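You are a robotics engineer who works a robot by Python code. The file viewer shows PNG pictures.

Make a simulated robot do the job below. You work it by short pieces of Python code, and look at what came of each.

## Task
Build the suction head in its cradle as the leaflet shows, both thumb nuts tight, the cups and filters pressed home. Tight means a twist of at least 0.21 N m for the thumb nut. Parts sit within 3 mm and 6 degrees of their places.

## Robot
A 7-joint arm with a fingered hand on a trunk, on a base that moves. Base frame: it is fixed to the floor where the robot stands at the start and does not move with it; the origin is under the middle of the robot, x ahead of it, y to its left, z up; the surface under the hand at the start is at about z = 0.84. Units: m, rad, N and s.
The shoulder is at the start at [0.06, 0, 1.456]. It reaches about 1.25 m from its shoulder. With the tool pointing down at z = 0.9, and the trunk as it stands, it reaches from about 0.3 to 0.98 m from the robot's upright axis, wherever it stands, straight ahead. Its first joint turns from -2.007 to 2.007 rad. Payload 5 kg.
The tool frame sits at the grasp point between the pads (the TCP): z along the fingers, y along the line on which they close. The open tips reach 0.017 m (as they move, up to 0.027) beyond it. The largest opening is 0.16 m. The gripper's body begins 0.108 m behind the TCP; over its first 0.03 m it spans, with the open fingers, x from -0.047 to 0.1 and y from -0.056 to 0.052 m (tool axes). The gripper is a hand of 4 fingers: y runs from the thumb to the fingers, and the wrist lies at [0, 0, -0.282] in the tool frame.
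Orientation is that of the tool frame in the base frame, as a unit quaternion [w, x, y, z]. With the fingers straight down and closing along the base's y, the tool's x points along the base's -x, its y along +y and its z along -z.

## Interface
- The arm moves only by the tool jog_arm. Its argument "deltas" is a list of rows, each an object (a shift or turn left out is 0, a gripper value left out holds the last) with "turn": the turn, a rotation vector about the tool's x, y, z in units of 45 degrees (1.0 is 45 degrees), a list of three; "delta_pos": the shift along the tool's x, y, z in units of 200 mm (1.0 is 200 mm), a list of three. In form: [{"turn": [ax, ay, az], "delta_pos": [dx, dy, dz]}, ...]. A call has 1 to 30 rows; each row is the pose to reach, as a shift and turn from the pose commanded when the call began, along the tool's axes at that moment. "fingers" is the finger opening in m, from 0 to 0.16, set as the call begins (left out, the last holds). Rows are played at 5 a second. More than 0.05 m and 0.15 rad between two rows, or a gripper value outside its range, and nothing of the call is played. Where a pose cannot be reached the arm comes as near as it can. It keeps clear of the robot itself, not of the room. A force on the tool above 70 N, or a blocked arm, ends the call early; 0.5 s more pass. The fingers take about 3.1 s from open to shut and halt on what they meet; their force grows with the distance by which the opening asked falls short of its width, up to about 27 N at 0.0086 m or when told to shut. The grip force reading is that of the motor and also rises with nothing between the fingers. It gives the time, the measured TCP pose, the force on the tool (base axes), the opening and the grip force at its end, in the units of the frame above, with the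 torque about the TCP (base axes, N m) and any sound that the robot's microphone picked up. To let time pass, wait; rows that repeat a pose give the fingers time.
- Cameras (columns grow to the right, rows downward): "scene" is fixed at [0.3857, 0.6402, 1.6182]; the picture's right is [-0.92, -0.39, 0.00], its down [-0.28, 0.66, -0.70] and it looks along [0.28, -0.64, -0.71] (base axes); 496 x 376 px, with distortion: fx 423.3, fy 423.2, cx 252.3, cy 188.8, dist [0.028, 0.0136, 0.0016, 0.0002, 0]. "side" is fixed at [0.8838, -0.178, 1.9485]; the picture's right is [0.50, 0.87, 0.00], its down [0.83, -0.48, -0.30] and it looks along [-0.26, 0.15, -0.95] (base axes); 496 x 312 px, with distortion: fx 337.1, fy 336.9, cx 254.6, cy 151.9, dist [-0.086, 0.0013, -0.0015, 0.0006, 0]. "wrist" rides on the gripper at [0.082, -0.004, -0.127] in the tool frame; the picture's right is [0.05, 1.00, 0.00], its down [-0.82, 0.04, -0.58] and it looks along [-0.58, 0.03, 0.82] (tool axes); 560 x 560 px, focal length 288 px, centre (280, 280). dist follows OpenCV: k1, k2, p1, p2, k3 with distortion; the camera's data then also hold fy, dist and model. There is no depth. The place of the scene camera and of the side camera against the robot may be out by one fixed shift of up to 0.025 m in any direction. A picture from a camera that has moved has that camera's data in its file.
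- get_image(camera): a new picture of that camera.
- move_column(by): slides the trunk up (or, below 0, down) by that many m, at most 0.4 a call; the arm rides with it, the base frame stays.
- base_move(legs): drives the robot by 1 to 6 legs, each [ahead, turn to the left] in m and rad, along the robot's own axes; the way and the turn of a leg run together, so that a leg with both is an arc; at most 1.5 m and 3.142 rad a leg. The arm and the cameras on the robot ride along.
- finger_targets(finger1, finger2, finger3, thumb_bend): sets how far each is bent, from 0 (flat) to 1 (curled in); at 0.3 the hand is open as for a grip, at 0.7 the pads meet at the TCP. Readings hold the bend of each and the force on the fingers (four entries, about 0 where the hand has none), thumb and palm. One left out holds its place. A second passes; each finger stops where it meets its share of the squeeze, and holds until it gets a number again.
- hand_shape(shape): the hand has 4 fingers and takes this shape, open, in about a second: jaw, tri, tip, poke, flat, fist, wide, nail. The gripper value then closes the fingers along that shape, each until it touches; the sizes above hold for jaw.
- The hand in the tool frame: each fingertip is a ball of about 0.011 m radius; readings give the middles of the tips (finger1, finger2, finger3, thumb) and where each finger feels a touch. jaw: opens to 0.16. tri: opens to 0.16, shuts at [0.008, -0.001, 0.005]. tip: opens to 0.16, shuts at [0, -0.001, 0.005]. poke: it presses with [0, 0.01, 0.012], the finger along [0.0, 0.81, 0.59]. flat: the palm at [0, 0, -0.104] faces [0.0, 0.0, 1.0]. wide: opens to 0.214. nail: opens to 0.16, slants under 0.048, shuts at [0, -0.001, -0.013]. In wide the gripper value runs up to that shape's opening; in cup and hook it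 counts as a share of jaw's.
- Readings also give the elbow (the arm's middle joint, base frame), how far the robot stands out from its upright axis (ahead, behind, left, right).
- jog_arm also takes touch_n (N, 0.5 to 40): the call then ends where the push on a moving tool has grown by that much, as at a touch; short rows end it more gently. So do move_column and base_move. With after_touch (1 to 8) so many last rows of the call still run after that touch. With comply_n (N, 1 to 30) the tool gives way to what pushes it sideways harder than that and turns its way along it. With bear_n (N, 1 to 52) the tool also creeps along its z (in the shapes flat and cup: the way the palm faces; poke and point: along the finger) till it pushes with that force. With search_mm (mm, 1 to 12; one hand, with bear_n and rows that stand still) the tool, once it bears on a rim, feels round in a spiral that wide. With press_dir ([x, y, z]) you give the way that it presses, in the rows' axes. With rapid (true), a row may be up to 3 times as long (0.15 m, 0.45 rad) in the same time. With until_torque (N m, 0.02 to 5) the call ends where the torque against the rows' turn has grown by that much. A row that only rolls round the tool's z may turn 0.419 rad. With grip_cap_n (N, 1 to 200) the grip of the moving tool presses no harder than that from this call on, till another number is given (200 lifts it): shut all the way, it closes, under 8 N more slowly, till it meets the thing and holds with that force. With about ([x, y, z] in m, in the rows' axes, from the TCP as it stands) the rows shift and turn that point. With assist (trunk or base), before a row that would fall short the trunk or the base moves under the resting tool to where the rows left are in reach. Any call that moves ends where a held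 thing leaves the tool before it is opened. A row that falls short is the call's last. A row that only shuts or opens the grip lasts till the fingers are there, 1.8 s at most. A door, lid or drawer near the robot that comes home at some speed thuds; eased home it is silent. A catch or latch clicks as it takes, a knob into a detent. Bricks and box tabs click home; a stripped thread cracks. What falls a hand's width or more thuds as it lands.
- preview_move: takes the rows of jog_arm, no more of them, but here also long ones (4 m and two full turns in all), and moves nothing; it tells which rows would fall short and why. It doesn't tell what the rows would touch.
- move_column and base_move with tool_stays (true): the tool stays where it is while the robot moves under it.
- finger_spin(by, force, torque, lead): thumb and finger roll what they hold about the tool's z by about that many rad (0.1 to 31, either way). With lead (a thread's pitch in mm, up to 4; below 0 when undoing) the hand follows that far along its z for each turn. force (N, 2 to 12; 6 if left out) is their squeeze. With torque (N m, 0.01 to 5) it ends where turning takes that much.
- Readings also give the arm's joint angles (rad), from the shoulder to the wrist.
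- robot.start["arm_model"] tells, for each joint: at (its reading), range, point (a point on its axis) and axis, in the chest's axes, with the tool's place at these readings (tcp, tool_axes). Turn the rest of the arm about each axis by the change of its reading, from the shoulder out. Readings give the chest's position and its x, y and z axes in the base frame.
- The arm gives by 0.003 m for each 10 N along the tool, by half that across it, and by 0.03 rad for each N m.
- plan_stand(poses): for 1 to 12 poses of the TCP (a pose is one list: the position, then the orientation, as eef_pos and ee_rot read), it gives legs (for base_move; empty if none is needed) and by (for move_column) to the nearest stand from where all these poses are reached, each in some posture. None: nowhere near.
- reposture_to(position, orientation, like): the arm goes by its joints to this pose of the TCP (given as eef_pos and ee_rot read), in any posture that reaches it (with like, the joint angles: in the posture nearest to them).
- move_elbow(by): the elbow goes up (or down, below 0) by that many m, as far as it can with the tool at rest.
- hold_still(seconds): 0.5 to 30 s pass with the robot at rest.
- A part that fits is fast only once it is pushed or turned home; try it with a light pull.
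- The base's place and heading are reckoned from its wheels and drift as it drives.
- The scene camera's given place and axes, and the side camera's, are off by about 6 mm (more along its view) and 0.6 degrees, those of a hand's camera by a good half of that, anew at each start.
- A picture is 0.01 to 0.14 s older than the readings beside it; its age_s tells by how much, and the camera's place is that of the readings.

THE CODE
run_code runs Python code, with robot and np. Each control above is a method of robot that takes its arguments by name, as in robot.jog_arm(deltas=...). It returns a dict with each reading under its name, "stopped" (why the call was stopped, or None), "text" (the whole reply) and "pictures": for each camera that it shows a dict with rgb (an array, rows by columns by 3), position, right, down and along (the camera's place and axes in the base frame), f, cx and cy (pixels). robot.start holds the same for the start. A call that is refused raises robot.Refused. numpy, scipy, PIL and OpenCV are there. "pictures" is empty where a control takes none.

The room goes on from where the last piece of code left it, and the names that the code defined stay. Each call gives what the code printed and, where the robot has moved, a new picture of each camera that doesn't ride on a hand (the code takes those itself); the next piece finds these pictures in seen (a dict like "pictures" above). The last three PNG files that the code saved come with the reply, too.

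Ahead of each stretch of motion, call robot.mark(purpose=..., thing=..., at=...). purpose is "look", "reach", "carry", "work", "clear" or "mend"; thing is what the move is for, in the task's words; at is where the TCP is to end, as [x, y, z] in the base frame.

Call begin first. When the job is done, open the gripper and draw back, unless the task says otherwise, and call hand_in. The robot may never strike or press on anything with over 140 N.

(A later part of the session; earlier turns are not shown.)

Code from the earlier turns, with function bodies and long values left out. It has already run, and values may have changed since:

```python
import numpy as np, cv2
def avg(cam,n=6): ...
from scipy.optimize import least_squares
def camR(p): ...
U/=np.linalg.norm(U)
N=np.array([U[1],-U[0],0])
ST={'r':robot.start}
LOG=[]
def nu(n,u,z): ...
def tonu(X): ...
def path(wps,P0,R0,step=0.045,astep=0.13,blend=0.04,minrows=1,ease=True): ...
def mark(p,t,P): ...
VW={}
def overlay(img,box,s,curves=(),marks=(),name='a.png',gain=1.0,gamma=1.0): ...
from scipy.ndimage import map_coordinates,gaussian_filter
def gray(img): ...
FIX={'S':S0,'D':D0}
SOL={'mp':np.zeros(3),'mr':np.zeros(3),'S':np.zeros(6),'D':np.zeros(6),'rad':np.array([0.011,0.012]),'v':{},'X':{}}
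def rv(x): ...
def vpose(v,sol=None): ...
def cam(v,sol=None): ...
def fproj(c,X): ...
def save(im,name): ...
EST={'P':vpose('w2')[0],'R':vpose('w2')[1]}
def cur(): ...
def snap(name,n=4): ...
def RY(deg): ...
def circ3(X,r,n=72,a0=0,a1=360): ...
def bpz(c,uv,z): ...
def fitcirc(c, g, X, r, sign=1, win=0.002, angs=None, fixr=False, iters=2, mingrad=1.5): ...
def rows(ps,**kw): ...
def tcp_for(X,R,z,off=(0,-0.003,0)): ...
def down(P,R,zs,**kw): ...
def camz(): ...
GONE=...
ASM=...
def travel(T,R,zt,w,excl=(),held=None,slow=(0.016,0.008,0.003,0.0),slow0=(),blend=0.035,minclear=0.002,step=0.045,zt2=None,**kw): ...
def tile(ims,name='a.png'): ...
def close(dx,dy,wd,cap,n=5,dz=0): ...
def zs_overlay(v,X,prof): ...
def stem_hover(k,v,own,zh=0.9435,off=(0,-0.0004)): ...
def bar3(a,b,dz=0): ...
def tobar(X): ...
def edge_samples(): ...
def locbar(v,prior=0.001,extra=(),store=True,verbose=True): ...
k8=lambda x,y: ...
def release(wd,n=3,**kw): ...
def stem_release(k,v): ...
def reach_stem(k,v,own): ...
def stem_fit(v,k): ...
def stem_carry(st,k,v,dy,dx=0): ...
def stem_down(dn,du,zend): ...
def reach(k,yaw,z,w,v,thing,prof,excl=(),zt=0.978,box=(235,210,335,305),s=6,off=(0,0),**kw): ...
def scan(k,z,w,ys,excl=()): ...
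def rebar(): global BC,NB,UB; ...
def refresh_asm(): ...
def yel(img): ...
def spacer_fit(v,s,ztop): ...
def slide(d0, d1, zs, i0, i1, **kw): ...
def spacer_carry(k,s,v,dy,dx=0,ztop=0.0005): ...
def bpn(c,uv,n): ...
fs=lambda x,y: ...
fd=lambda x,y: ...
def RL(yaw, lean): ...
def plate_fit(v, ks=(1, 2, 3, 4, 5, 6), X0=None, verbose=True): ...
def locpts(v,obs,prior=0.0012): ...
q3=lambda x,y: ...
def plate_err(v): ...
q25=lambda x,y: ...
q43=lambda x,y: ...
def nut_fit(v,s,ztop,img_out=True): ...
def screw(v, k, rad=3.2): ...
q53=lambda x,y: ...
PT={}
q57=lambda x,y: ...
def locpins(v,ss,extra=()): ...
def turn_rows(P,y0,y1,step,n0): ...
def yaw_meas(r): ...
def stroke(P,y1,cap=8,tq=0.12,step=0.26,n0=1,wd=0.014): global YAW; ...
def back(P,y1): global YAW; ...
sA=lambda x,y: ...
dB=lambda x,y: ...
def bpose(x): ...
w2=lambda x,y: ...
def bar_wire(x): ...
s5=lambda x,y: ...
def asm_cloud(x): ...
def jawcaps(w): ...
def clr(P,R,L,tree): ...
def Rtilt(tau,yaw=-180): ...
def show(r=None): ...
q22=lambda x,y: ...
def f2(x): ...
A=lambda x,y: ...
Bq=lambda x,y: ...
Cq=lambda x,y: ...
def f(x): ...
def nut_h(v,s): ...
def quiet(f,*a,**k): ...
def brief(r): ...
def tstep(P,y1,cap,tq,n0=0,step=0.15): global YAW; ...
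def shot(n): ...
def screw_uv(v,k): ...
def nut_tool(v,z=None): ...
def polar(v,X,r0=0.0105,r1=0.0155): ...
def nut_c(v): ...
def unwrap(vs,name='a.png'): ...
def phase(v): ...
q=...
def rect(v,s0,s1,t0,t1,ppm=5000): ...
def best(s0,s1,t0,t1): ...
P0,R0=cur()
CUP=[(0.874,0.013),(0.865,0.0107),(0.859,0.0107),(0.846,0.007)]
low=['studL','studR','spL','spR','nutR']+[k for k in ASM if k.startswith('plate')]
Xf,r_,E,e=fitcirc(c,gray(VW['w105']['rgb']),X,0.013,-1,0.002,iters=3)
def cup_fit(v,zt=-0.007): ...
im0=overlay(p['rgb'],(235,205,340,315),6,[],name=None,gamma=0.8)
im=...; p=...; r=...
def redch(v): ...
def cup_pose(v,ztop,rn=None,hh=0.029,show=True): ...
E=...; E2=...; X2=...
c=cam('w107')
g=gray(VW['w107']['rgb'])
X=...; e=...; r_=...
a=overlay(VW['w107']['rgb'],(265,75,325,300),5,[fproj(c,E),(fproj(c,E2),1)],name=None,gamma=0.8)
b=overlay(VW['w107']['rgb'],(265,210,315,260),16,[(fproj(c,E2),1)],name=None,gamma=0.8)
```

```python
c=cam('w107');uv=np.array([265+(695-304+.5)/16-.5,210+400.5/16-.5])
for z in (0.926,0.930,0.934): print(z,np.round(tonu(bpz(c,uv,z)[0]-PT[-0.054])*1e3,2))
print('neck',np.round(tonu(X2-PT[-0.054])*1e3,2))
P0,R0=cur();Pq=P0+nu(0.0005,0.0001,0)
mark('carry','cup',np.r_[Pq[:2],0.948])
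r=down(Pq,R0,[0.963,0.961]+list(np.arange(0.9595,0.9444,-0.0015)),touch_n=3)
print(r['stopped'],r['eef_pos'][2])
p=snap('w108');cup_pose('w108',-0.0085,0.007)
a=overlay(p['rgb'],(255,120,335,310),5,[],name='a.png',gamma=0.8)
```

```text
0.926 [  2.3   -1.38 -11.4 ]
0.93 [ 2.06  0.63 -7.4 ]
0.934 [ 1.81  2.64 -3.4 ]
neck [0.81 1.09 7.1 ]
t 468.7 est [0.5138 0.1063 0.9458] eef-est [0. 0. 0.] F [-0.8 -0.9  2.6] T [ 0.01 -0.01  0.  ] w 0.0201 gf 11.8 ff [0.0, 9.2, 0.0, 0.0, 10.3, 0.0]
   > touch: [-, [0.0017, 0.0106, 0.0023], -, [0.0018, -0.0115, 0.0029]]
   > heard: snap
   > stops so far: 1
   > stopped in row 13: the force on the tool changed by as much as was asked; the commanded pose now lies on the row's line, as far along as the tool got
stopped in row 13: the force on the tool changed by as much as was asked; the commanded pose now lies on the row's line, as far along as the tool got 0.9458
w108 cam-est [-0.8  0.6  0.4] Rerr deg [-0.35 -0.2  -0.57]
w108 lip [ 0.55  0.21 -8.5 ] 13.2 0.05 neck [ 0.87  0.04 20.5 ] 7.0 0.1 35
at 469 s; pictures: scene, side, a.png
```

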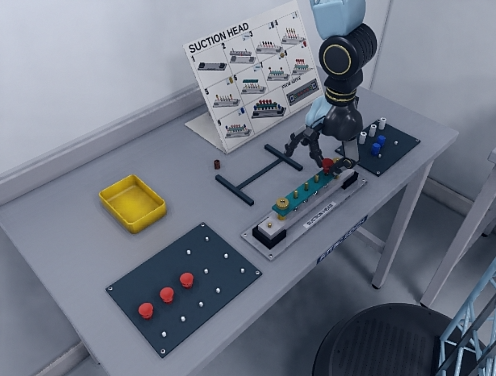

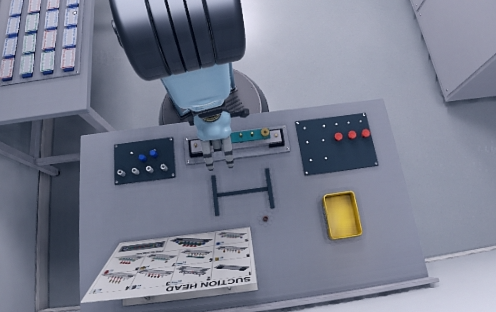

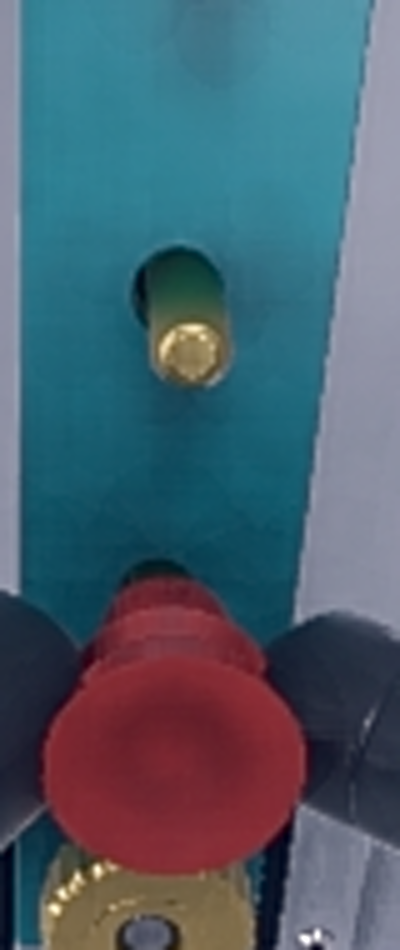

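```python
print([(L_['t'],l) for L_ in LOG for l in L_['text'].split('\n') if l.startswith('heard')])
P0,R0=cur();mark('work','cup',P0-[0,0,0.004])
r=down(P0,R0,[P0[2]-d for d in (0.0013,0.0026,0.004,0.005)],touch_n=5)
print(r['stopped'],r['eef_pos'][2])
p=snap('w109');cup_pose('w109',-0.0085,0.007)
a=overlay(p['rgb'],(255,120,335,310),5,[],name='a.png',gamma=0.8)
```

```text
[(468.7, 'heard: snap')]
t 469.9 est [0.5141 0.1066 0.9456] eef-est [0. 0. 0.] F [ 0.  -1.1 -0.2] T [-0.04  0.01  0.04] w 0.0177 gf 11.9 ff [0.0, 6.7, 0.1, 0.1, 6.6, 0.0]
   > touch: [-, [0.0032, 0.0073, 0.0027], -, [0.0033, -0.008, 0.0014]]
   > heard: pop
   > stops so far: 1
   > stopped in row 4: the force on the tool changed by as much as was asked; the commanded pose now lies on the row's line, as far along as the tool got
stopped in row 4: the force on the tool changed by as much as was asked; the commanded pose now lies on the row's line, as far along as the tool got 0.9456
w109 cam-est [-0.5 -0.1  0.1] Rerr deg [-0.43 -0.19 -0.56]
w109 lip [ 0.05  0.78 -8.49] 13.8 0.1 neck [-1.97  0.09 20.52] 7.0 0.17 35
at 470 s; pictures: scene, side, a.png
```

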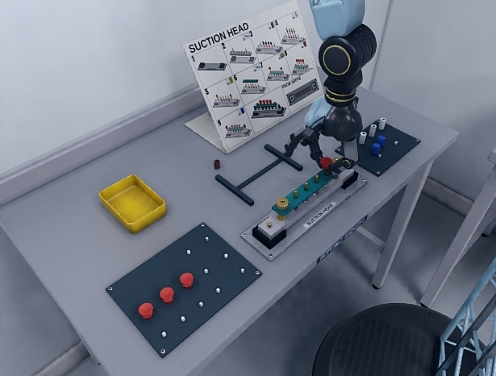

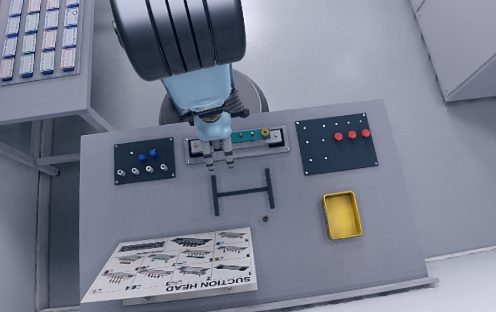

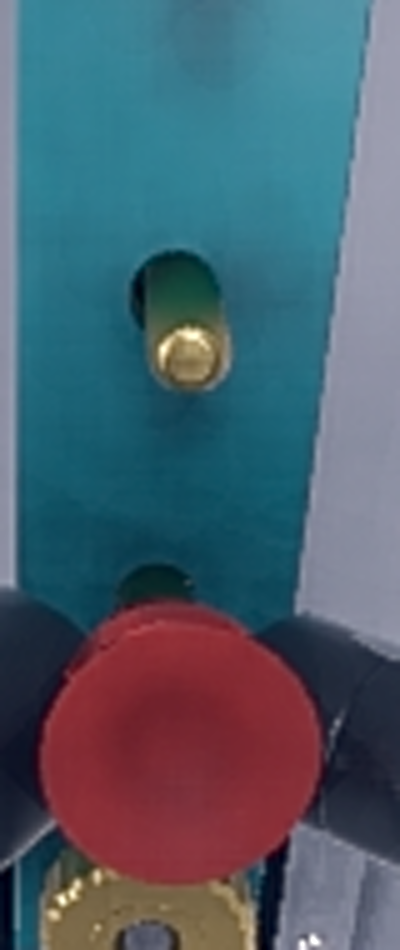

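```python
def lip_edges(v,uv0,r0,angs=np.arange(0,360,4),win=4.5):
    g=redch(v);gr=VW[v]['rgb'][...,0].astype(np.float32);E=[]
    for a in np.radians(angs):
        rs=np.arange(r0-win,r0+win,0.1);q=uv0+np.outer(rs,[np.cos(a),np.sin(a)])
        val=map_coordinates(g,[q[:,1],q[:,0]],order=1);dv=-np.gradient(gaussian_filter(val,5,mode='nearest'),0.1);i=np.argmax(dv)
        if 2<i<len(rs)-3 and dv[i]>5: E.append(q[i])
    return np.array(E)
def fit_disc(c,E,X0,ax0,r=0.013):
    def f(x):
        ax=rv([x[3],x[4],0])@ax0;d=np.c_[(E[:,0]-c['cx'])/c['f'],(E[:,1]-c['cy'])/c['f'],np.ones(len(E))]@camR(c)
        t=((x[:3]-c['position'])@ax)/(d@ax);Q=c['position']+d*t[:,None];return (np.linalg.norm(Q-x[:3],axis=1)-r)/0.0001
    o=least_squares(f,np.r_[X0,0,0],x_scale=[1e-3]*3+[0.02]*2,loss='cauchy');return o.x[:3],rv([o.x[3],o.x[4],0])@ax0,np.median(np.abs(o.fun))*0.1
c=cam('w109');P,R=vpose('w109')
uv0=np.array([255+181/5,120+754/5]);E=lip_edges('w109',uv0,27.3,np.arange(-35,216,3),3)
E=np.vstack([E,[[255+(x+.5)/5-.5,120+(y+.5)/5-.5] for x,y in((181,624),(140,629),(220,629),(100,646),(260,645))]])
X,ax,e=fit_disc(c,E,P+[0,0,0.012],rv(-N*0.15)@np.array([0,0,1.]))
print('lip in tool',np.round(R.T@(X-P)*1e3,2),'axis',np.round(tonu(ax),3),e)
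B=X-ax*0.029;print('bottom in tool',np.round(R.T@(B-P)*1e3,2),'vs pin',np.round(tonu(B-PT[-0.054])*1e3,2))
def circ_ax(X,ax,r,n=40):
    e1=np.cross(ax,U);e1/=np.linalg.norm(e1);e2=np.cross(ax,e1);t=np.linspace(0,6.283,n);return X+r*(np.outer(np.cos(t),e1)+np.outer(np.sin(t),e2))
a=overlay(VW['w109']['rgb'],(250,220,335,310),10,[fproj(c,circ_ax(X,ax,.013)),(fproj(c,circ_ax(X-ax*.015,ax,.0107)),1),(fproj(c,circ_ax(B,ax,.007)),2)],name='a.png',gamma=0.7)
sc=avg('scene',12);sd=avg('side',12)
q=fproj(cam('scene'),X)[0].astype(int);q2=fproj(cam('side'),X)[0].astype(int)
tile([overlay(sc['rgb'],(q[0]-25,q[1]-20,q[0]+25,q[1]+30),12,[],name=None,gamma=0.7),overlay(sd['rgb'],(q2[0]-25,q2[1]-20,q2[0]+25,q2[1]+30),12,[],name=None,gamma=0.7)],'b.png')
print(ST['r']['fingertips'])
```

```text
lip in tool [  8.16   0.11 -17.66] axis [0.042 0.191 0.981] 0.029428691651570832
bottom in tool [ 2.84 -1.14 10.82] vs pin [ 0.08  2.93 -2.64]
Traceback (most recent call last):
  File "code149", line 23, in <module>
    q=fproj(cam('scene'),X)[0].astype(int);q2=fproj(cam('side'),X)[0].astype(int)
            ~~~^^^^^^^^^
  File "code10", line 41, in cam
    return wcam(*vpose(v,sol),sol)
                 ~~~~~^^^^^^^
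  File "code10", line 32, in vpose
    sol=sol or SOL;d=sol['v'].get(v,np.zeros(6));return VW[v]['P']+d[:3],rv(d[3:])@VW[v]['R']
                                                        ~~^^^
KeyError: 'scene'
at 470 s; pictures: a.png
```

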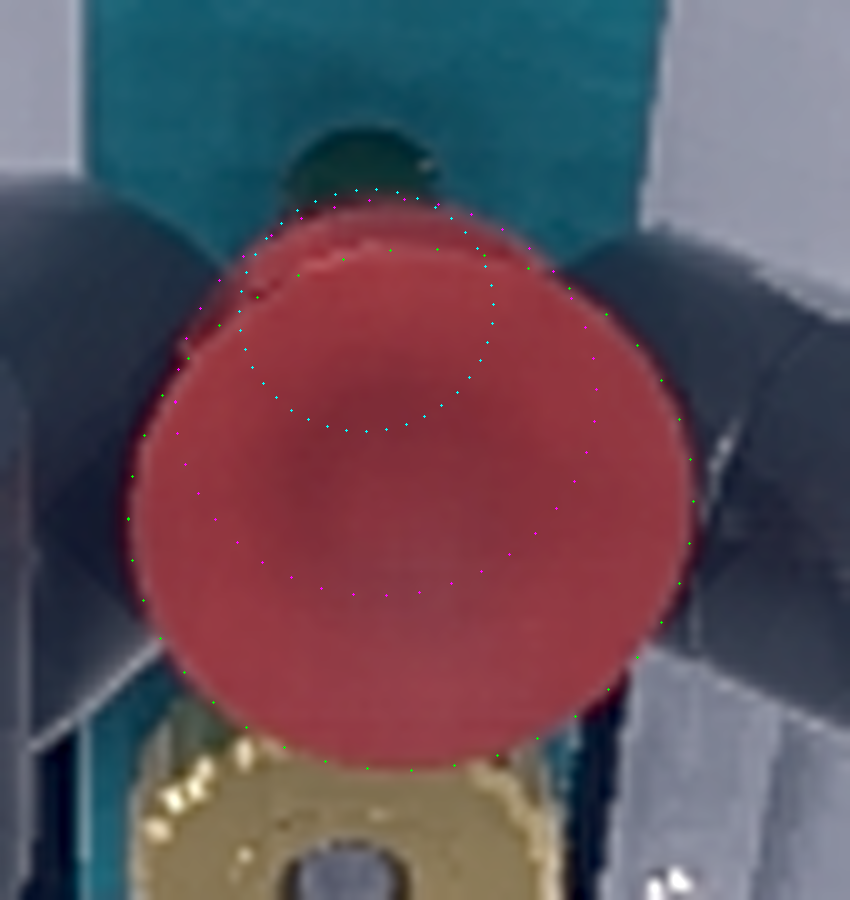

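```python
c5=cam('w107');P5,R5=vpose('w107')
X1,X2,E,E2=cup_pose('w107',-0.0085,0.007,show=False)
ax5=(X1-X2)/np.linalg.norm(X1-X2)
ims=[]
for h,rr in ((0.015,0.0107),):
    ims.append(overlay(VW['w107']['rgb'],(260,220,325,305),8,[fproj(c5,circ_ax(X1,ax5,.01317)),(fproj(c5,circ_ax(X1-ax5*h,ax5,rr)),1),(fproj(c5,circ_ax(X1-ax5*.029,ax5,.007)),2)],name=None,gamma=0.7))
c=cam('w109');P,R=vpose('w109')
E=lip_edges('w109',uv0,27.3,np.arange(-35,216,3),3)
for tilt in (0.20,0.27):
    ax=rv(-N*tilt)@rv(U*0.04)@np.array([0,0,1.])
    def f(x):
        d=np.c_[(E[:,0]-c['cx'])/c['f'],(E[:,1]-c['cy'])/c['f'],np.ones(len(E))]@camR(c)
        t=((x-c['position'])@ax)/(d@ax);Q=c['position']+d*t[:,None];return (np.linalg.norm(Q-x,axis=1)-0.01317)/0.0001
    o_=least_squares(f,X,x_scale=1e-3,loss='cauchy');Xl=o_.x;B=Xl-ax*0.029
    print(tilt,np.round(R.T@(Xl-P)*1e3,2),np.round(R.T@(B-P)*1e3,2),np.round(tonu(B-PT[-0.054])*1e3,2),np.median(np.abs(o_.fun))*0.1)
    ims.append(overlay(VW['w109']['rgb'],(260,220,325,305),8,[fproj(c,circ_ax(Xl,ax,.01317)),(fproj(c,circ_ax(Xl-ax*.015,ax,.0107)),1),(fproj(c,circ_ax(B,ax,.007)),2)],name=None,gamma=0.7))
tile(ims,'a.png')
for v in ('w107','w108','w109'):
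    cc=cam(v);Xp,r_,E_,e=fitcirc(cc,gray(VW[v]['rgb']),PT[-0.018]+nu(0.002,0.001,0),0.0026,-1,0.0012,iters=4);print(v,np.round(tonu(Xp-PT[-0.018])*1e3,2),round(r_*1e3,2),round(e,2),tonu(VW[v]['P']))
print(ST['r']['fingertips'])
```

```text
0.2 [  7.19   0.22 -16.14] [ 1.64 -0.98 12.3 ] [ 0.23  1.71 -4.11] 0.03489841647742655
0.27 [  7.26   0.22 -15.67] [-0.28 -0.96 12.31] [ 0.23 -0.2  -4.11] 0.07595022882270122
w107 [1.84 1.25 0.  ] 2.54 0.09 [0.515  0.1044 0.965 ]
w108 [1.  1.4 0. ] 2.61 0.1 [0.5155 0.1045 0.9458]
w109 [0.81 1.07 0.  ] 2.55 0.1 [0.5155 0.1045 0.9456]
[[0.0297, 0.0941, 0.0049], [0.0004, 0.0138, 0.0035], [-0.0303, 0.095, 0.0031], [-0.0006, -0.0178, 0.0024]]
at 470 s; pictures: a.png
```

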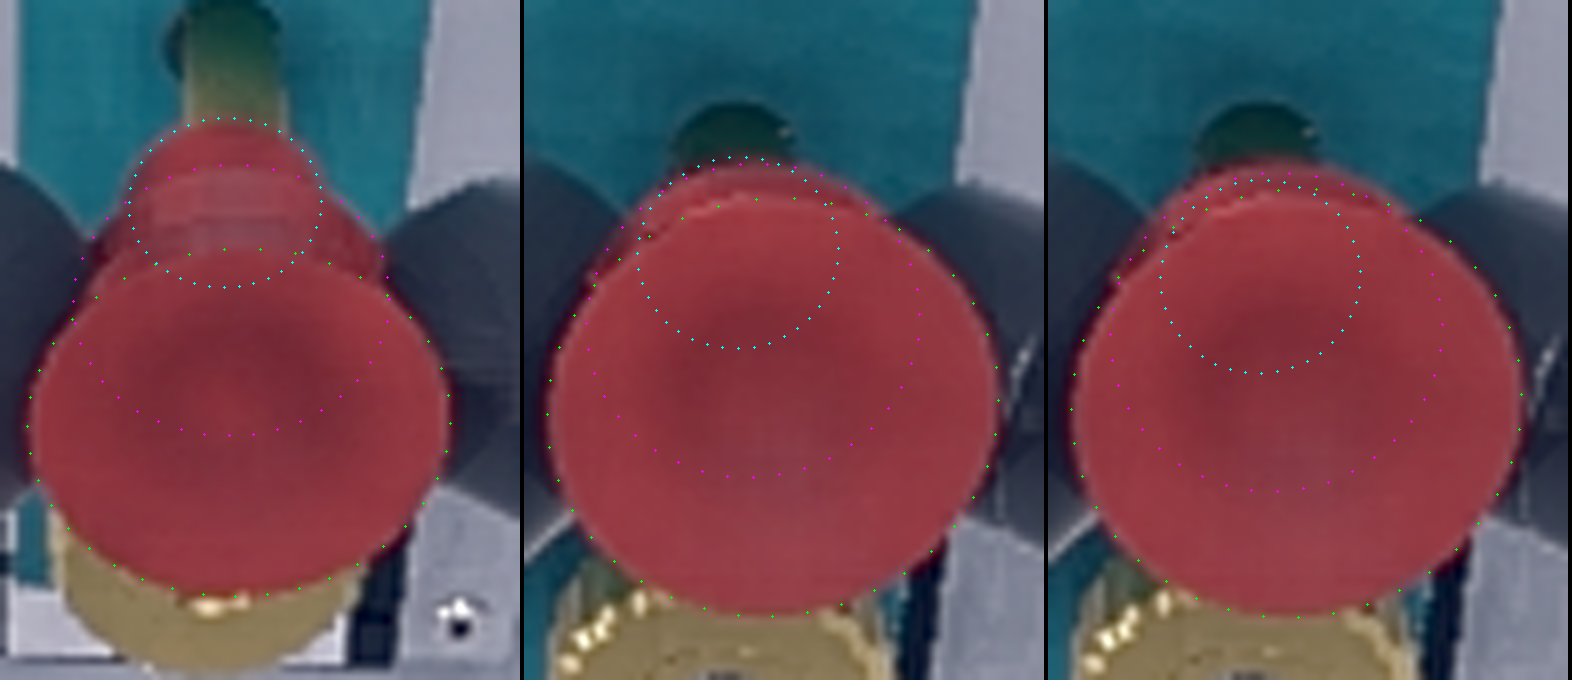

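```python
P0,R0=cur()
ax=rv(-N*0.2)@rv(U*0.04)@np.array([0,0,1.])
piv=P0+R0@np.array([0.00164,-0.00098,0.0123])+ax*0.001
w_=np.cross(ax,[0,0,1.]);w_=w_/np.linalg.norm(w_)*np.arccos(ax[2])
sh=nu(0.0005,-0.0004,0)
ps=[]
for t in (0.3,0.65,1.0):
    Q=rv(w_*t);ps.append((piv+Q@(P0-piv)+sh*t,Q@R0))
P1,R1=ps[-1]
ps+=[(P1-[0,0,d],R1) for d in (0.0012,0.0026,0.004,0.0054,0.0066,0.0076)]
print(tonu(P1),tonu(ps[-1][0]),tonu(piv))
mark('mend','cup (reseat on its stem)',ps[-1][0])
r=rows(ps,touch_n=6)
p=snap('w110')
a=overlay(VW['w110']['rgb'],(245,120,335,310),5,[],name='a.png',gamma=0.7)
```

```text
[0.5156 0.1019 0.945 ] [0.5156 0.1019 0.9374] [0.5146 0.1063 0.9343]
t 472.2 est [0.5156 0.1019 0.9374] eef-est [-1.1  1.3  1.6] F [-0.  -3.3  3. ] T [ 0.01 -0.03 -0.02] w 0.0125 gf 12.4 ff [0.0, 9.1, 0.0, 0.0, 8.9, 0.0]
   > touch: [-, [0.0028, 0.0078, 0.0054], -, [0.0033, -0.0073, 0.0039]]
   > stops so far: 1
w110 cam-est [-2.7  0.3  1.2] Rerr deg [ 0.04  0.05 -0.53]
at 472 s; pictures: scene, side, a.png
```

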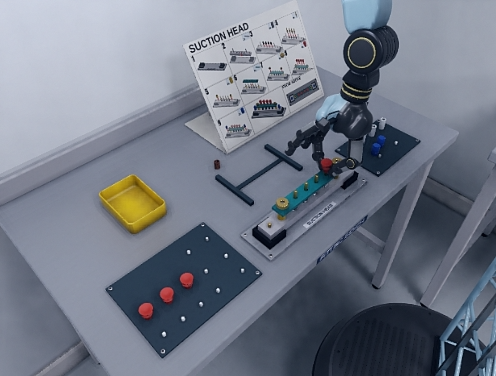

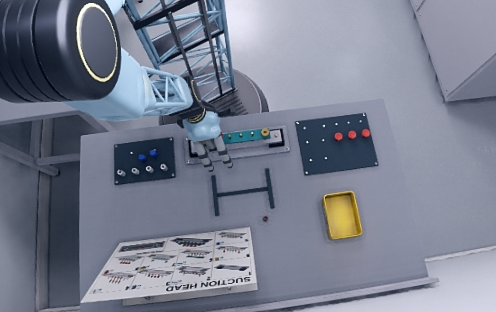

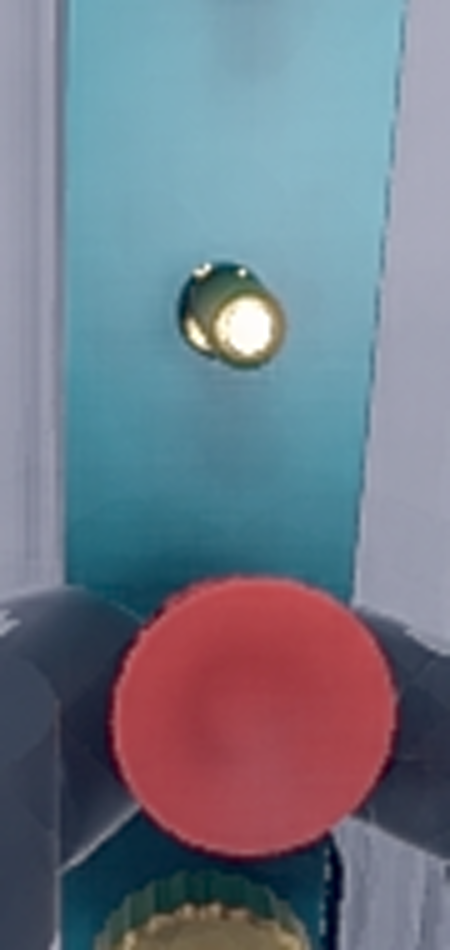

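```python
c=cam('w110');P,R=vpose('w110')
uv0=np.array([245+254/5,120+717/5]);E=lip_edges('w110',uv0,28.3,np.r_[np.arange(-120,150,3)],3)
E=np.vstack([E,[[245+(x+.5)/5-.5,120+(y+.5)/5-.5] for x,y in((114,717),(123,668),(150,622))]])
for t0 in (0.0,0.2,0.4):
    X,ax,e=fit_disc(c,E,P+R@np.array([0.01,0,-0.016]),rv(-N*t0)@np.array([0,0,1.]),0.01317)
    B=X-ax*0.029;print('lip in tool',np.round(R.T@(X-P)*1e3,2),'axis',np.round(tonu(ax),3),round(e,3),'bottom in tool',np.round(R.T@(B-P)*1e3,2),'vs pin',np.round(tonu(B-PT[-0.054])*1e3,2))
Xp,r_,E_,e=fitcirc(c,gray(VW['w110']['rgb']),PT[-0.018]+nu(0.002,0.001,0),0.0026,-1,0.0012,iters=4);print(np.round(tonu(Xp-PT[-0.018])*1e3,2),round(r_*1e3,2),round(e,2))
a=overlay(VW['w110']['rgb'],(250,220,335,310),10,[fproj(c,circ_ax(X,ax,.01317)),(fproj(c,circ_ax(X-ax*.015,ax,.0107)),1),(fproj(c,circ_ax(B,ax,.007)),2)],name='a.png',gamma=0.7)
sc=avg('scene',12);sd=avg('side',12)
print(list(FIX))
cs=cam([k for k in FIX if 'sc' in k][0]);q=fproj(cs,X)[0].astype(int)
cv_=[fproj(cs,circ_ax(X,ax,.01317)),(fproj(cs,circ_ax(X-ax*.015,ax,.0107)),1),(fproj(cs,circ_ax(B,ax,.007)),2)]
tile([overlay(sc['rgb'],(q[0]-25,q[1]-20,q[0]+25,q[1]+30),12,[],name=None,gamma=0.7),overlay(sc['rgb'],(q[0]-25,q[1]-20,q[0]+25,q[1]+30),12,cv_,name=None,gamma=0.7)],'b.png')
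print(ST['r']['fingertips'])
```

```text
lip in tool [ 11.01   2.13 -15.21] axis [0.038 0.133 0.99 ] 0.046 bottom in tool [ 1.49 -0.05 12.09] vs pin [  1.66   1.41 -11.5 ]
lip in tool [ 11.01   2.13 -15.21] axis [0.038 0.133 0.99 ] 0.046 bottom in tool [ 1.49 -0.05 12.09] vs pin [  1.66   1.41 -11.5 ]
lip in tool [ 11.01   2.13 -15.21] axis [0.038 0.133 0.99 ] 0.046 bottom in tool [ 1.49 -0.05 12.09] vs pin [  1.66   1.41 -11.5 ]
[1.61 1.95 0.  ] 2.54 0.08
['S', 'D']
Traceback (most recent call last):
  File "code152", line 11, in <module>
    cs=cam([k for k in FIX if 'sc' in k][0]);q=fproj(cs,X)[0].astype(int)
           ~~~~~~~~~~~~~~~~~~~~~~~~~~~~~^^^
IndexError: list index out of range
at 472 s; pictures: a.png
```

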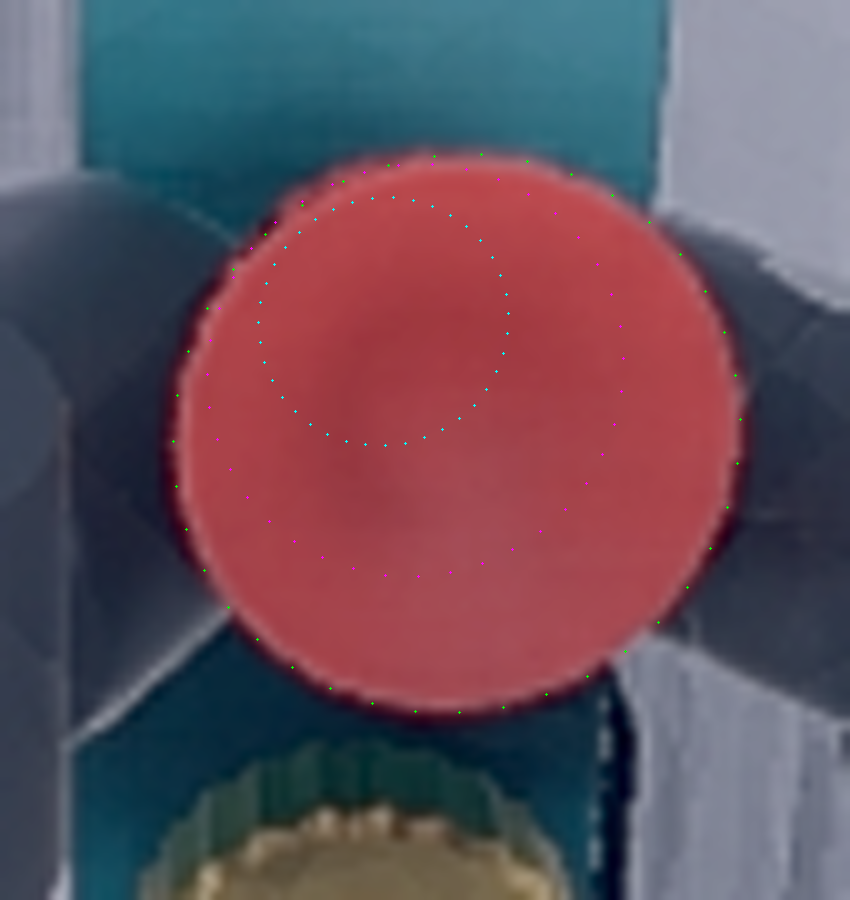

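```python
P0,R0=cur()
R=RY(0);Xpin=PT[-0.054]+nu(0.0012,0.0014,0);T=tcp_for(Xpin,R,0.9495,(0.0,-0.0003))
mark('mend','cup (reseat on its stem)',T)
r=rows([(P0,R0)],fingers=0.036)
ps=path([(T,R)],P0,R0,step=0.006,astep=0.09)
r=rows(ps)
p=snap('w111');X1,X2,E,E2=cup_pose('w111',-0.0085,0.007)
c=cam('w111')
a=overlay(VW['w111']['rgb'],(245,120,335,310),5,[],name=None,gamma=0.7)
b=overlay(VW['w111']['rgb'],(250,215,335,310),10,[fproj(c,E),fproj(c,E2)],name=None,gamma=0.7);tile([a,b],'a.png')
```

```text
t 474.4 est [0.5156 0.1019 0.9374] eef-est [-1.1  1.3  1.6] F [-0.7  0.6  0.9] T [ 0.04 -0.02 -0.01] w 0.0336 gf 0.0 ff [0.0, 0.1, 0.0, 0.0, 0.1, 0.1]
   > mean force: [-0.26, -0.58, 0.38]
   > stops so far: 1
t 475.7 est [0.5159 0.1057 0.9495] eef-est [-0.9  1.2 -0.1] F [ 0.3  0.8 -1.5] T [0.01 0.04 0.01] w 0.0336 gf 0.0 ff [0.1, 0.1, 0.1, 0.1, 0.1, 0.1]
   > stops so far: 1
w111 cam-est [-1.   2.2 -0.7] Rerr deg [-0.06 -0.22 -0.51]
w111 lip [ 0.52 -0.51 -8.5 ] 12.85 0.05 neck [ 0.4  -0.55 20.5 ] 7.0 0.05 35
at 476 s; pictures: scene, side, a.png
```

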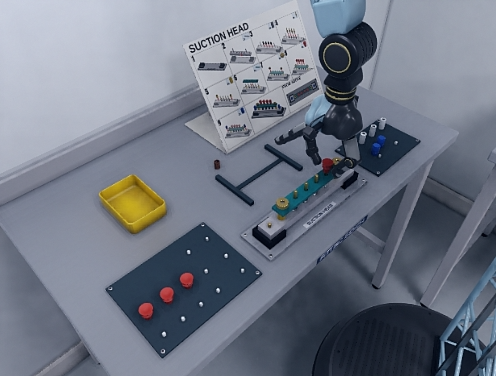

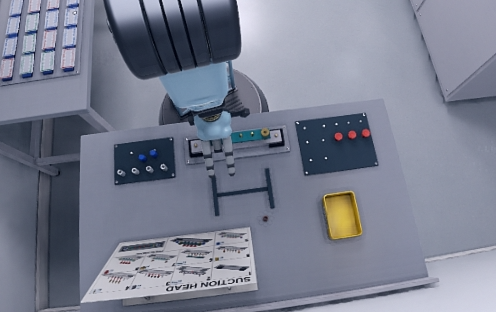

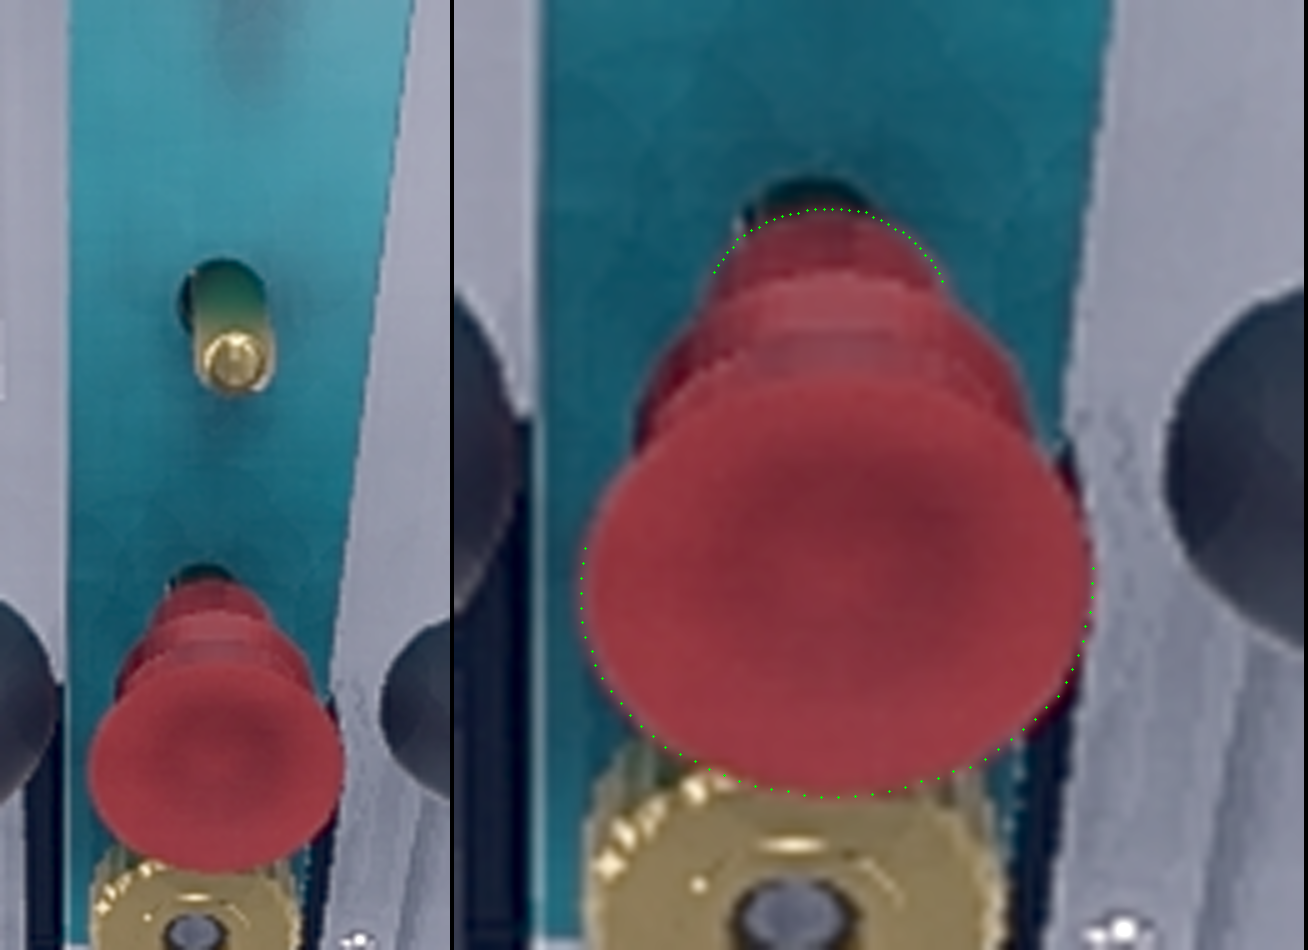

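```python
r=close(-0.0002,0.0,0.008,13,n=4)
P0,R0=cur();mark('work','cup',P0-[0,0,0.003])
r=down(P0,R0,[P0[2]-d for d in (0.0013,0.0028,0.0043,0.0055,0.0065)],touch_n=3)
print(r['stopped'],r['eef_pos'][2])
p=snap('w112');X1,X2,E,E2=cup_pose('w112',-0.0085,0.007)
a=overlay(VW['w112']['rgb'],(245,120,335,310),5,[],name='a.png',gamma=0.7)
```

```text
t 477.7 est [0.5159 0.1055 0.9495] eef-est [-1.1  1.   0.1] F [ 0.5  0.2 -0.1] T [-0.02 -0.01  0.  ] w 0.0156 gf 13.0 ff [0.0, 13.0, 0.0, 0.1, 13.0, 0.0]
   > mean force: [-0.04, -0.07, 0.0]
   > touch: [-, [0.0, 0.0099, 0.0059], -, [-0.0002, -0.0106, 0.0041]]
   > stops so far: 1
t 478.8 est [0.5151 0.1066 0.949 ] eef-est [0. 0. 0.] F [-0.1  0.9  2.6] T [-0.01 -0.06  0.02] w 0.0156 gf 13.0 ff [0.0, 13.4, 0.0, 0.0, 13.1, 0.1]
   > touch: [-, [0.0005, 0.0098, 0.0069], -, [0.0007, -0.0114, 0.0043]]
   > heard: snap
   > stops so far: 1
   > stopped in row 3: the force on the tool changed by as much as was asked; the commanded pose now lies on the row's line, as far along as the tool got
stopped in row 3: the force on the tool changed by as much as was asked; the commanded pose now lies on the row's line, as far along as the tool got 0.949
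w112 cam-est [-0.8  2.1 -0.6] Rerr deg [-0.1  -0.33 -0.48]
w112 lip [ 0.21 -0.02 -8.5 ] 12.9 0.06 neck [ 0.17 -0.31 20.5 ] 7.0 0.05 35
at 479 s; pictures: scene, side, a.png
```

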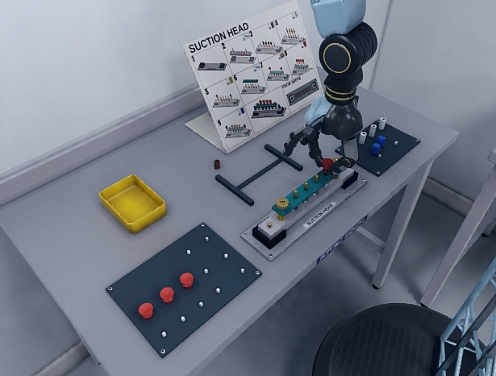

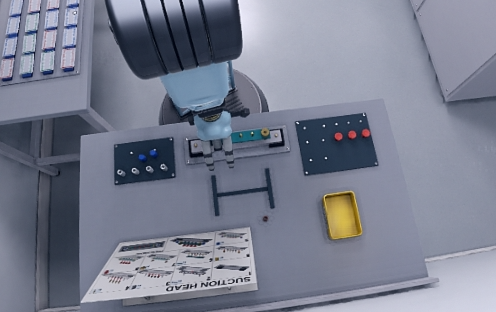

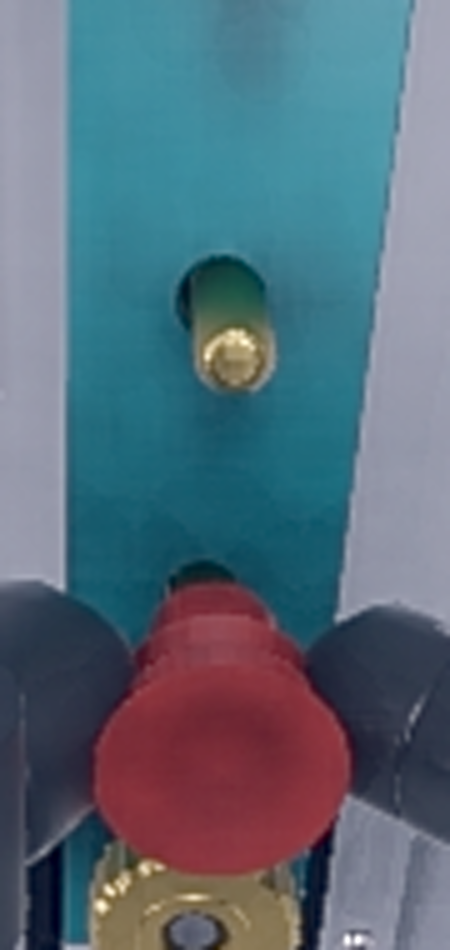

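```python
def heard(r): return [l for l in r['text'].split('\n') if l.startswith('heard')]
def let_go(thing,wd=0.037):
    P0,R0=cur();mark('clear',thing,P0+[0,0,0.03]);r=quiet(rows,[(P0,R0)],fingers=wd);print('open',r['t'],r['gripper_width'],heard(r));return r
def pick_cup(k,v,zt=0.992):
    R=RY(0);X=SOL['X'][k];T=tcp_for(X,R,0.8688,(0,-0.0005));mark('reach','cup',T)
    r=travel(T,R,zt,0.036,excl=[k],slow0=(0.005,0.014),blend=0.028,zt2=0.955)
    p=quiet(snap,v);dz=0.874-r['eef_pos'][2];dz=0.5*dz+0.5*(0.874-T[2]+0.0007)
    X1,X2,E,E2=cup_pose(v,-dz,0.007);off=R.T@((X1+X2)/2-T);print('off',np.round(off*1e3,2),heard(r));return off
r=let_go('cup')
ASM['cupA']=(PT[-0.054]+nu(0.0005,0.001,0.019),0.0135)
off=pick_cup('cup2','w113')
a=overlay(VW['w113']['rgb'],(0,0,560,560),2,[],name='a.png',gamma=0.8)
```

```text
open 480.5 0.0356 []
rows 16 clear (np.float64(0.0035007142766038616), 'cupA', 0, 0)
t 484.1 est [0.543  0.5022 0.8688] eef-est [ 2.5  0.8 -1.2] F [0.8 0.1 0.6] T [0.   0.   0.01] w 0.0354 gf 0.0 ff [0.0, 0.0, 0.0, 0.0, 0.0, 0.1]
   > stops so far: 1
w113 lip [ 0.05 -1.92 -6.15] 13.06 0.04 neck [ 0.21 -2.06 22.85] 7.0 0.09 35
off [ 0.13 -1.96  8.35] []
at 484 s; pictures: scene, side, a.png
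```

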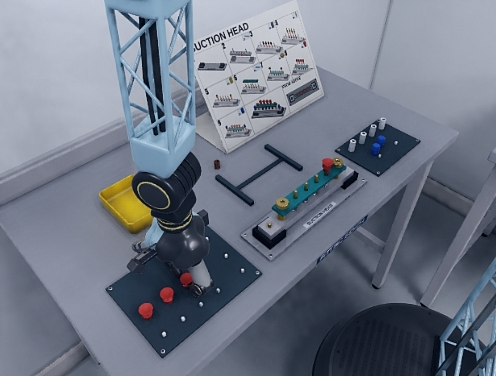

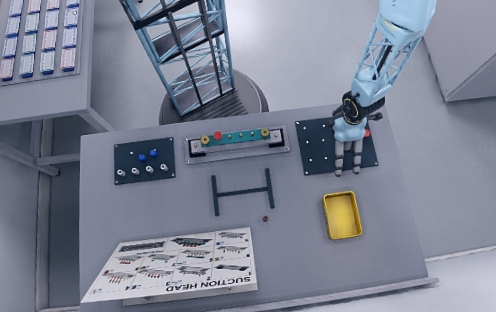

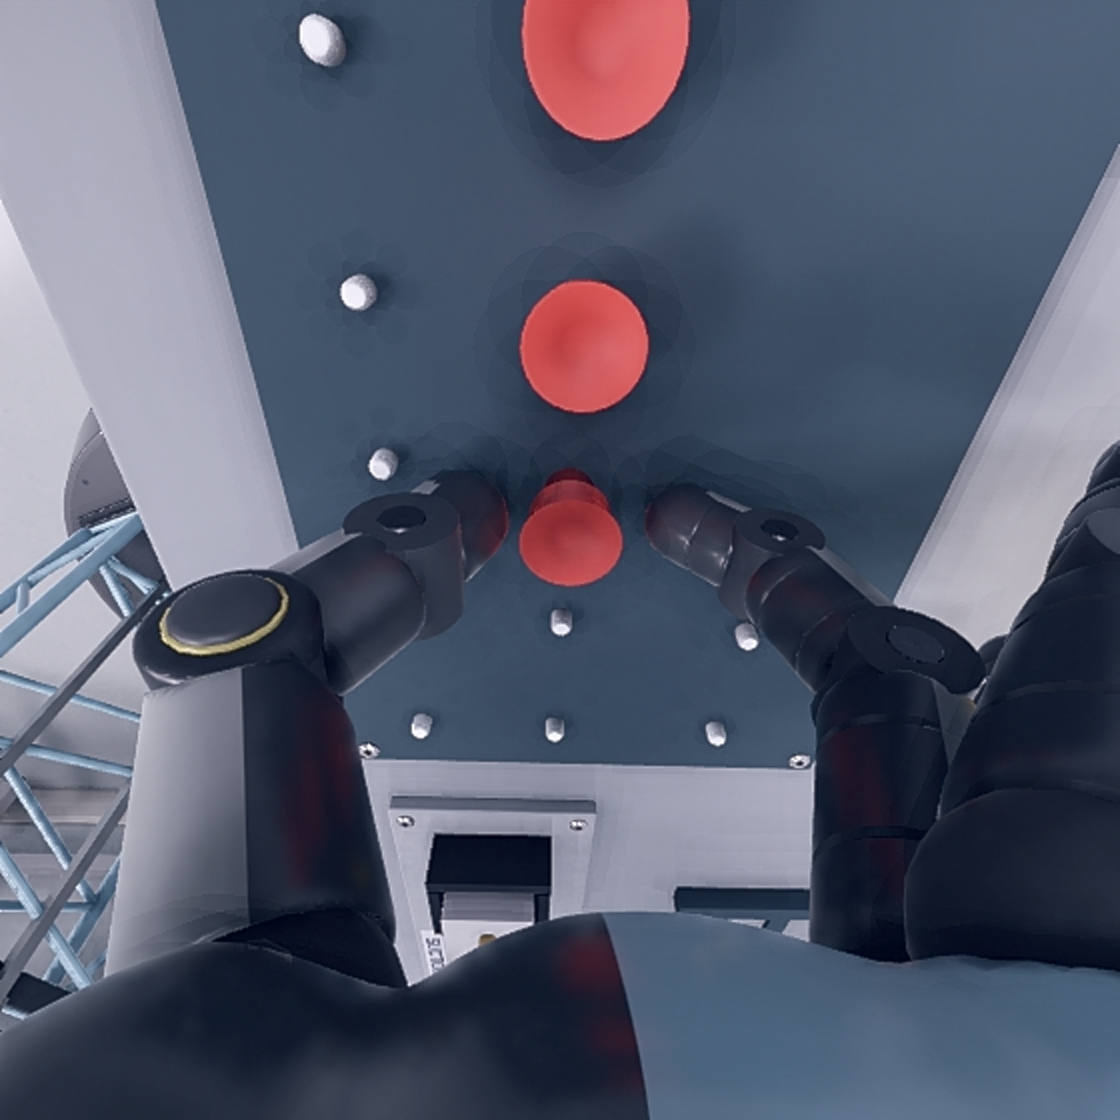

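```python
def carry_cup(k,s_,off,v,nxt,d0=(0.0012,0.0012)):
    r=quiet(close,off[0],off[1]+0.0003,0.008,13,n=4);print('grip',r['gripper_width'],r['gripper_force'],r['finger forces'],r.get('touch'))
    GONE.add(k);assert r['gripper_force']>6 and r['gripper_width']>0.012
    R=RY(0);T=tcp_for(PT[s_]+nu(d0[0],d0[1],0),R,0.966,(0.0003,0))
    mark('carry','cup',T)
    r=travel(T,R,0.985,0.018,excl=['P1','P2','P3','P4'],held=(0.008,0.024),slow=(0.008,0.003,0.0),slow0=(0.003,0.009,0.02),blend=0.022)
    p=quiet(snap,v);return look_cup(v,s_,nxt)
def look_cup(v,s_,nxt):
    c=cam(v);g=gray(VW[v]['rgb']);P,R=vpose(v)
    X1,X2,E,E2=cup_pose(v,-0.0085,0.007,show=False)
    cc=c;r1=np.mean(np.linalg.norm(E[:,:2]-X1[:2],axis=1));zt=-0.0085-(r1/0.01297-1)*0.1185
    X1,X2,E,E2=cup_pose(v,zt,0.007);print('ztop',round(zt*1e3,2))
    ds=[]
    for q in nxt:
        X,r_,E_,e=fitcirc(c,g,PT[q]+nu(0.0015,0.001,0),0.0026,-1,0.0014,iters=4);print(' pin',q,np.round(tonu(X-PT[q])*1e3,2),round(r_*1e3,2),round(e,2));ds.append(X-PT[q])
    print('neck vs PT',np.round(tonu(X2-PT[s_])*1e3,2))
    a=overlay(VW[v]['rgb'],(255,60,335,310),4,[fproj(c,circ3(PT[q],.003,20)) for q in nxt],name=None,gamma=0.8)
    b=overlay(VW[v]['rgb'],(265,205,315,265),16,[(fproj(c,E2),1),fproj(c,circ3(np.r_[X2[:2],0.9159],.0046,30)),(fproj(c,circ3(np.r_[X2[:2],0.928],.004,30)),2)],name=None,gamma=0.8)
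    tile([a,b],'a.png');return X2,ds,zt
off=off+[0.0004,0,0]
X2,ds,zt=carry_cup('cup2',-0.018,off,'w114',[0.018,0.054])
```

```text
grip 0.0156 12.9 [0.0, 11.6, 0.0, 0.0, 11.5, 0.1] [None, [0.0007, 0.0108, 0.0064], None, [-0.0001, -0.0111, 0.0041]]
rows 16 clear (np.float64(0.0145852540592398), 'cupA', 'held', 13)
t 489.1 est [0.5157 0.1414 0.966 ] eef-est [-1.2  0.2 -1. ] F [-0.2 -0.2  0.5] T [0.   0.02 0.01] w 0.0156 gf 13.3 ff [0.0, 11.1, 0.0, 0.0, 11.2, 0.0]
   > touch: [-, [0.0005, 0.0103, 0.0061], -, [0.0006, -0.0117, 0.0035]]
   > stops so far: 1
w114 lip [-0.13 -0.09 -6.99] 12.96 0.15 neck [ 0.18 -0.49 22.01] 7.0 0.05 35
ztop -6.99
 pin 0.018 [0.91 1.78 0.  ] 2.69 0.11
 pin 0.054 [1.01 2.42 0.  ] 2.54 0.1
neck vs PT [0.73 1.03 6.6 ]
at 489 s; pictures: scene, side, a.png
```

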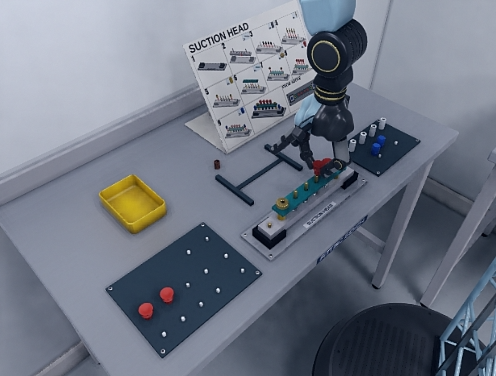

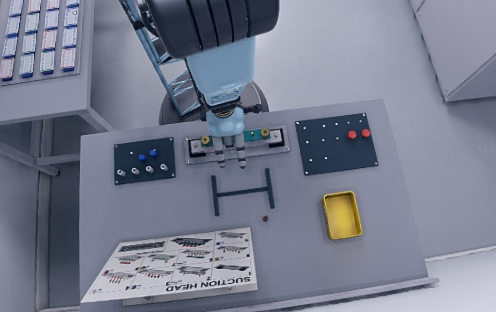

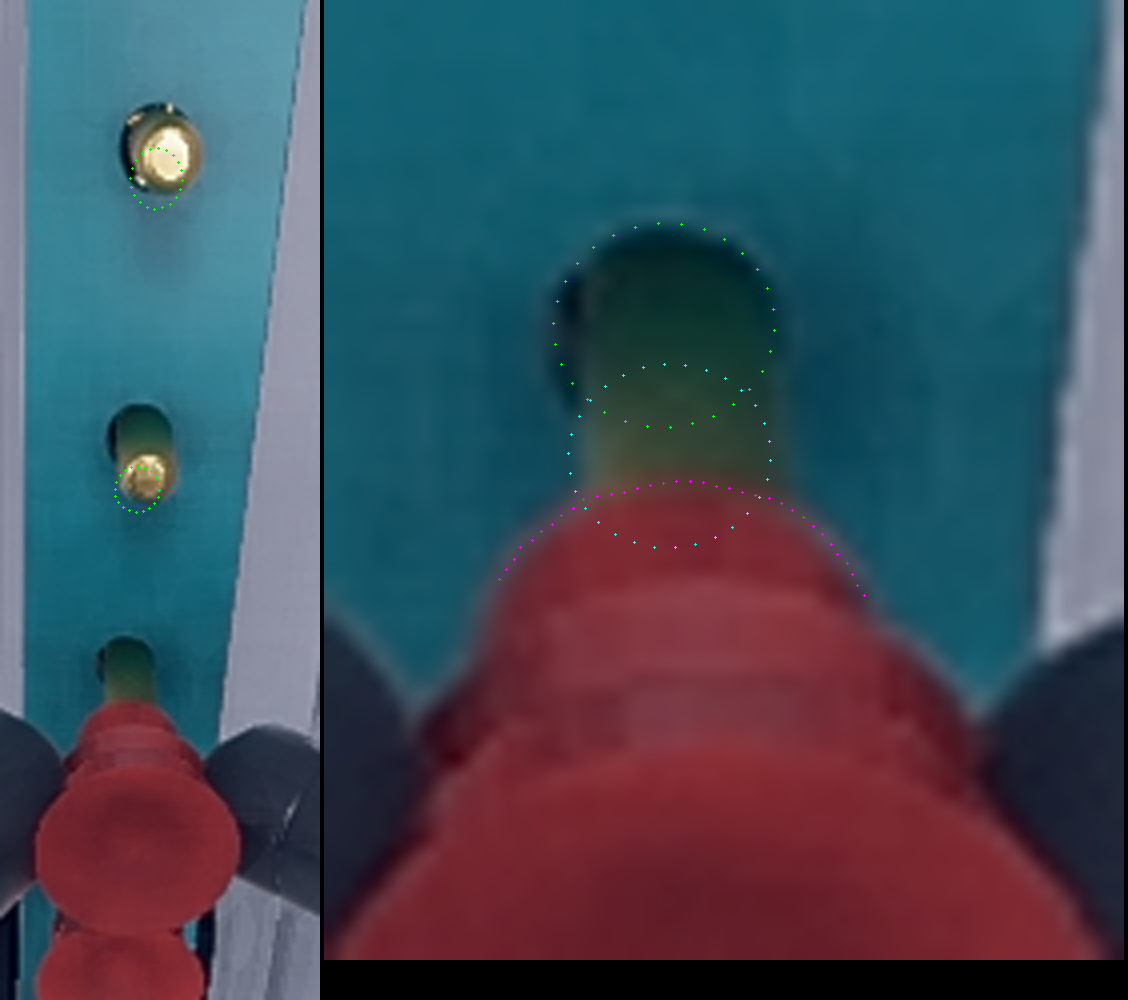

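```python
def seat_cup(dn,du,zt,v):
    P0,R0=cur();Pq=P0+nu(dn,du,0);zs=0.9272+0.029+zt
    mark('carry','cup',np.r_[Pq[:2],zs])
    r=down(Pq,R0,[P0[2]-0.002]+list(np.arange(P0[2]-0.004,zs-0.0066,-0.0015)),touch_n=3)
    print('seat z expected',round(zs,4),'got',r['eef_pos'][2],heard(r))
    p=quiet(snap,v);cup_pose(v,zt,0.007)
    overlay(VW[v]['rgb'],(245,120,335,340),4,[],name='b.png',gamma=0.7);return r
r=seat_cup(0.0002,0.0002,zt,'w115')
```

```text
t 492.1 est [0.5147 0.1426 0.9493] eef-est [0. 0. 0.] F [0.5 0.4 2.2] T [-0.02 -0.03 -0.03] w 0.016 gf 12.7 ff [0.0, 12.7, 0.1, 0.0, 12.4, 0.0]
   > touch: [-, [0.0013, 0.0102, 0.006], -, [-0.0003, -0.0106, 0.0042]]
   > heard: snap
   > stops so far: 1
   > stopped in row 13: the force on the tool changed by as much as was asked; the commanded pose now lies on the row's line, as far along as the tool got
seat z expected 0.9492 got 0.9493 ['heard: snap']
w115 lip [-0.34 -0.23 -6.99] 12.99 0.08 neck [ 0.07 -0.3  22.01] 7.0 0.1 35
at 492 s; pictures: scene, side, b.png
```

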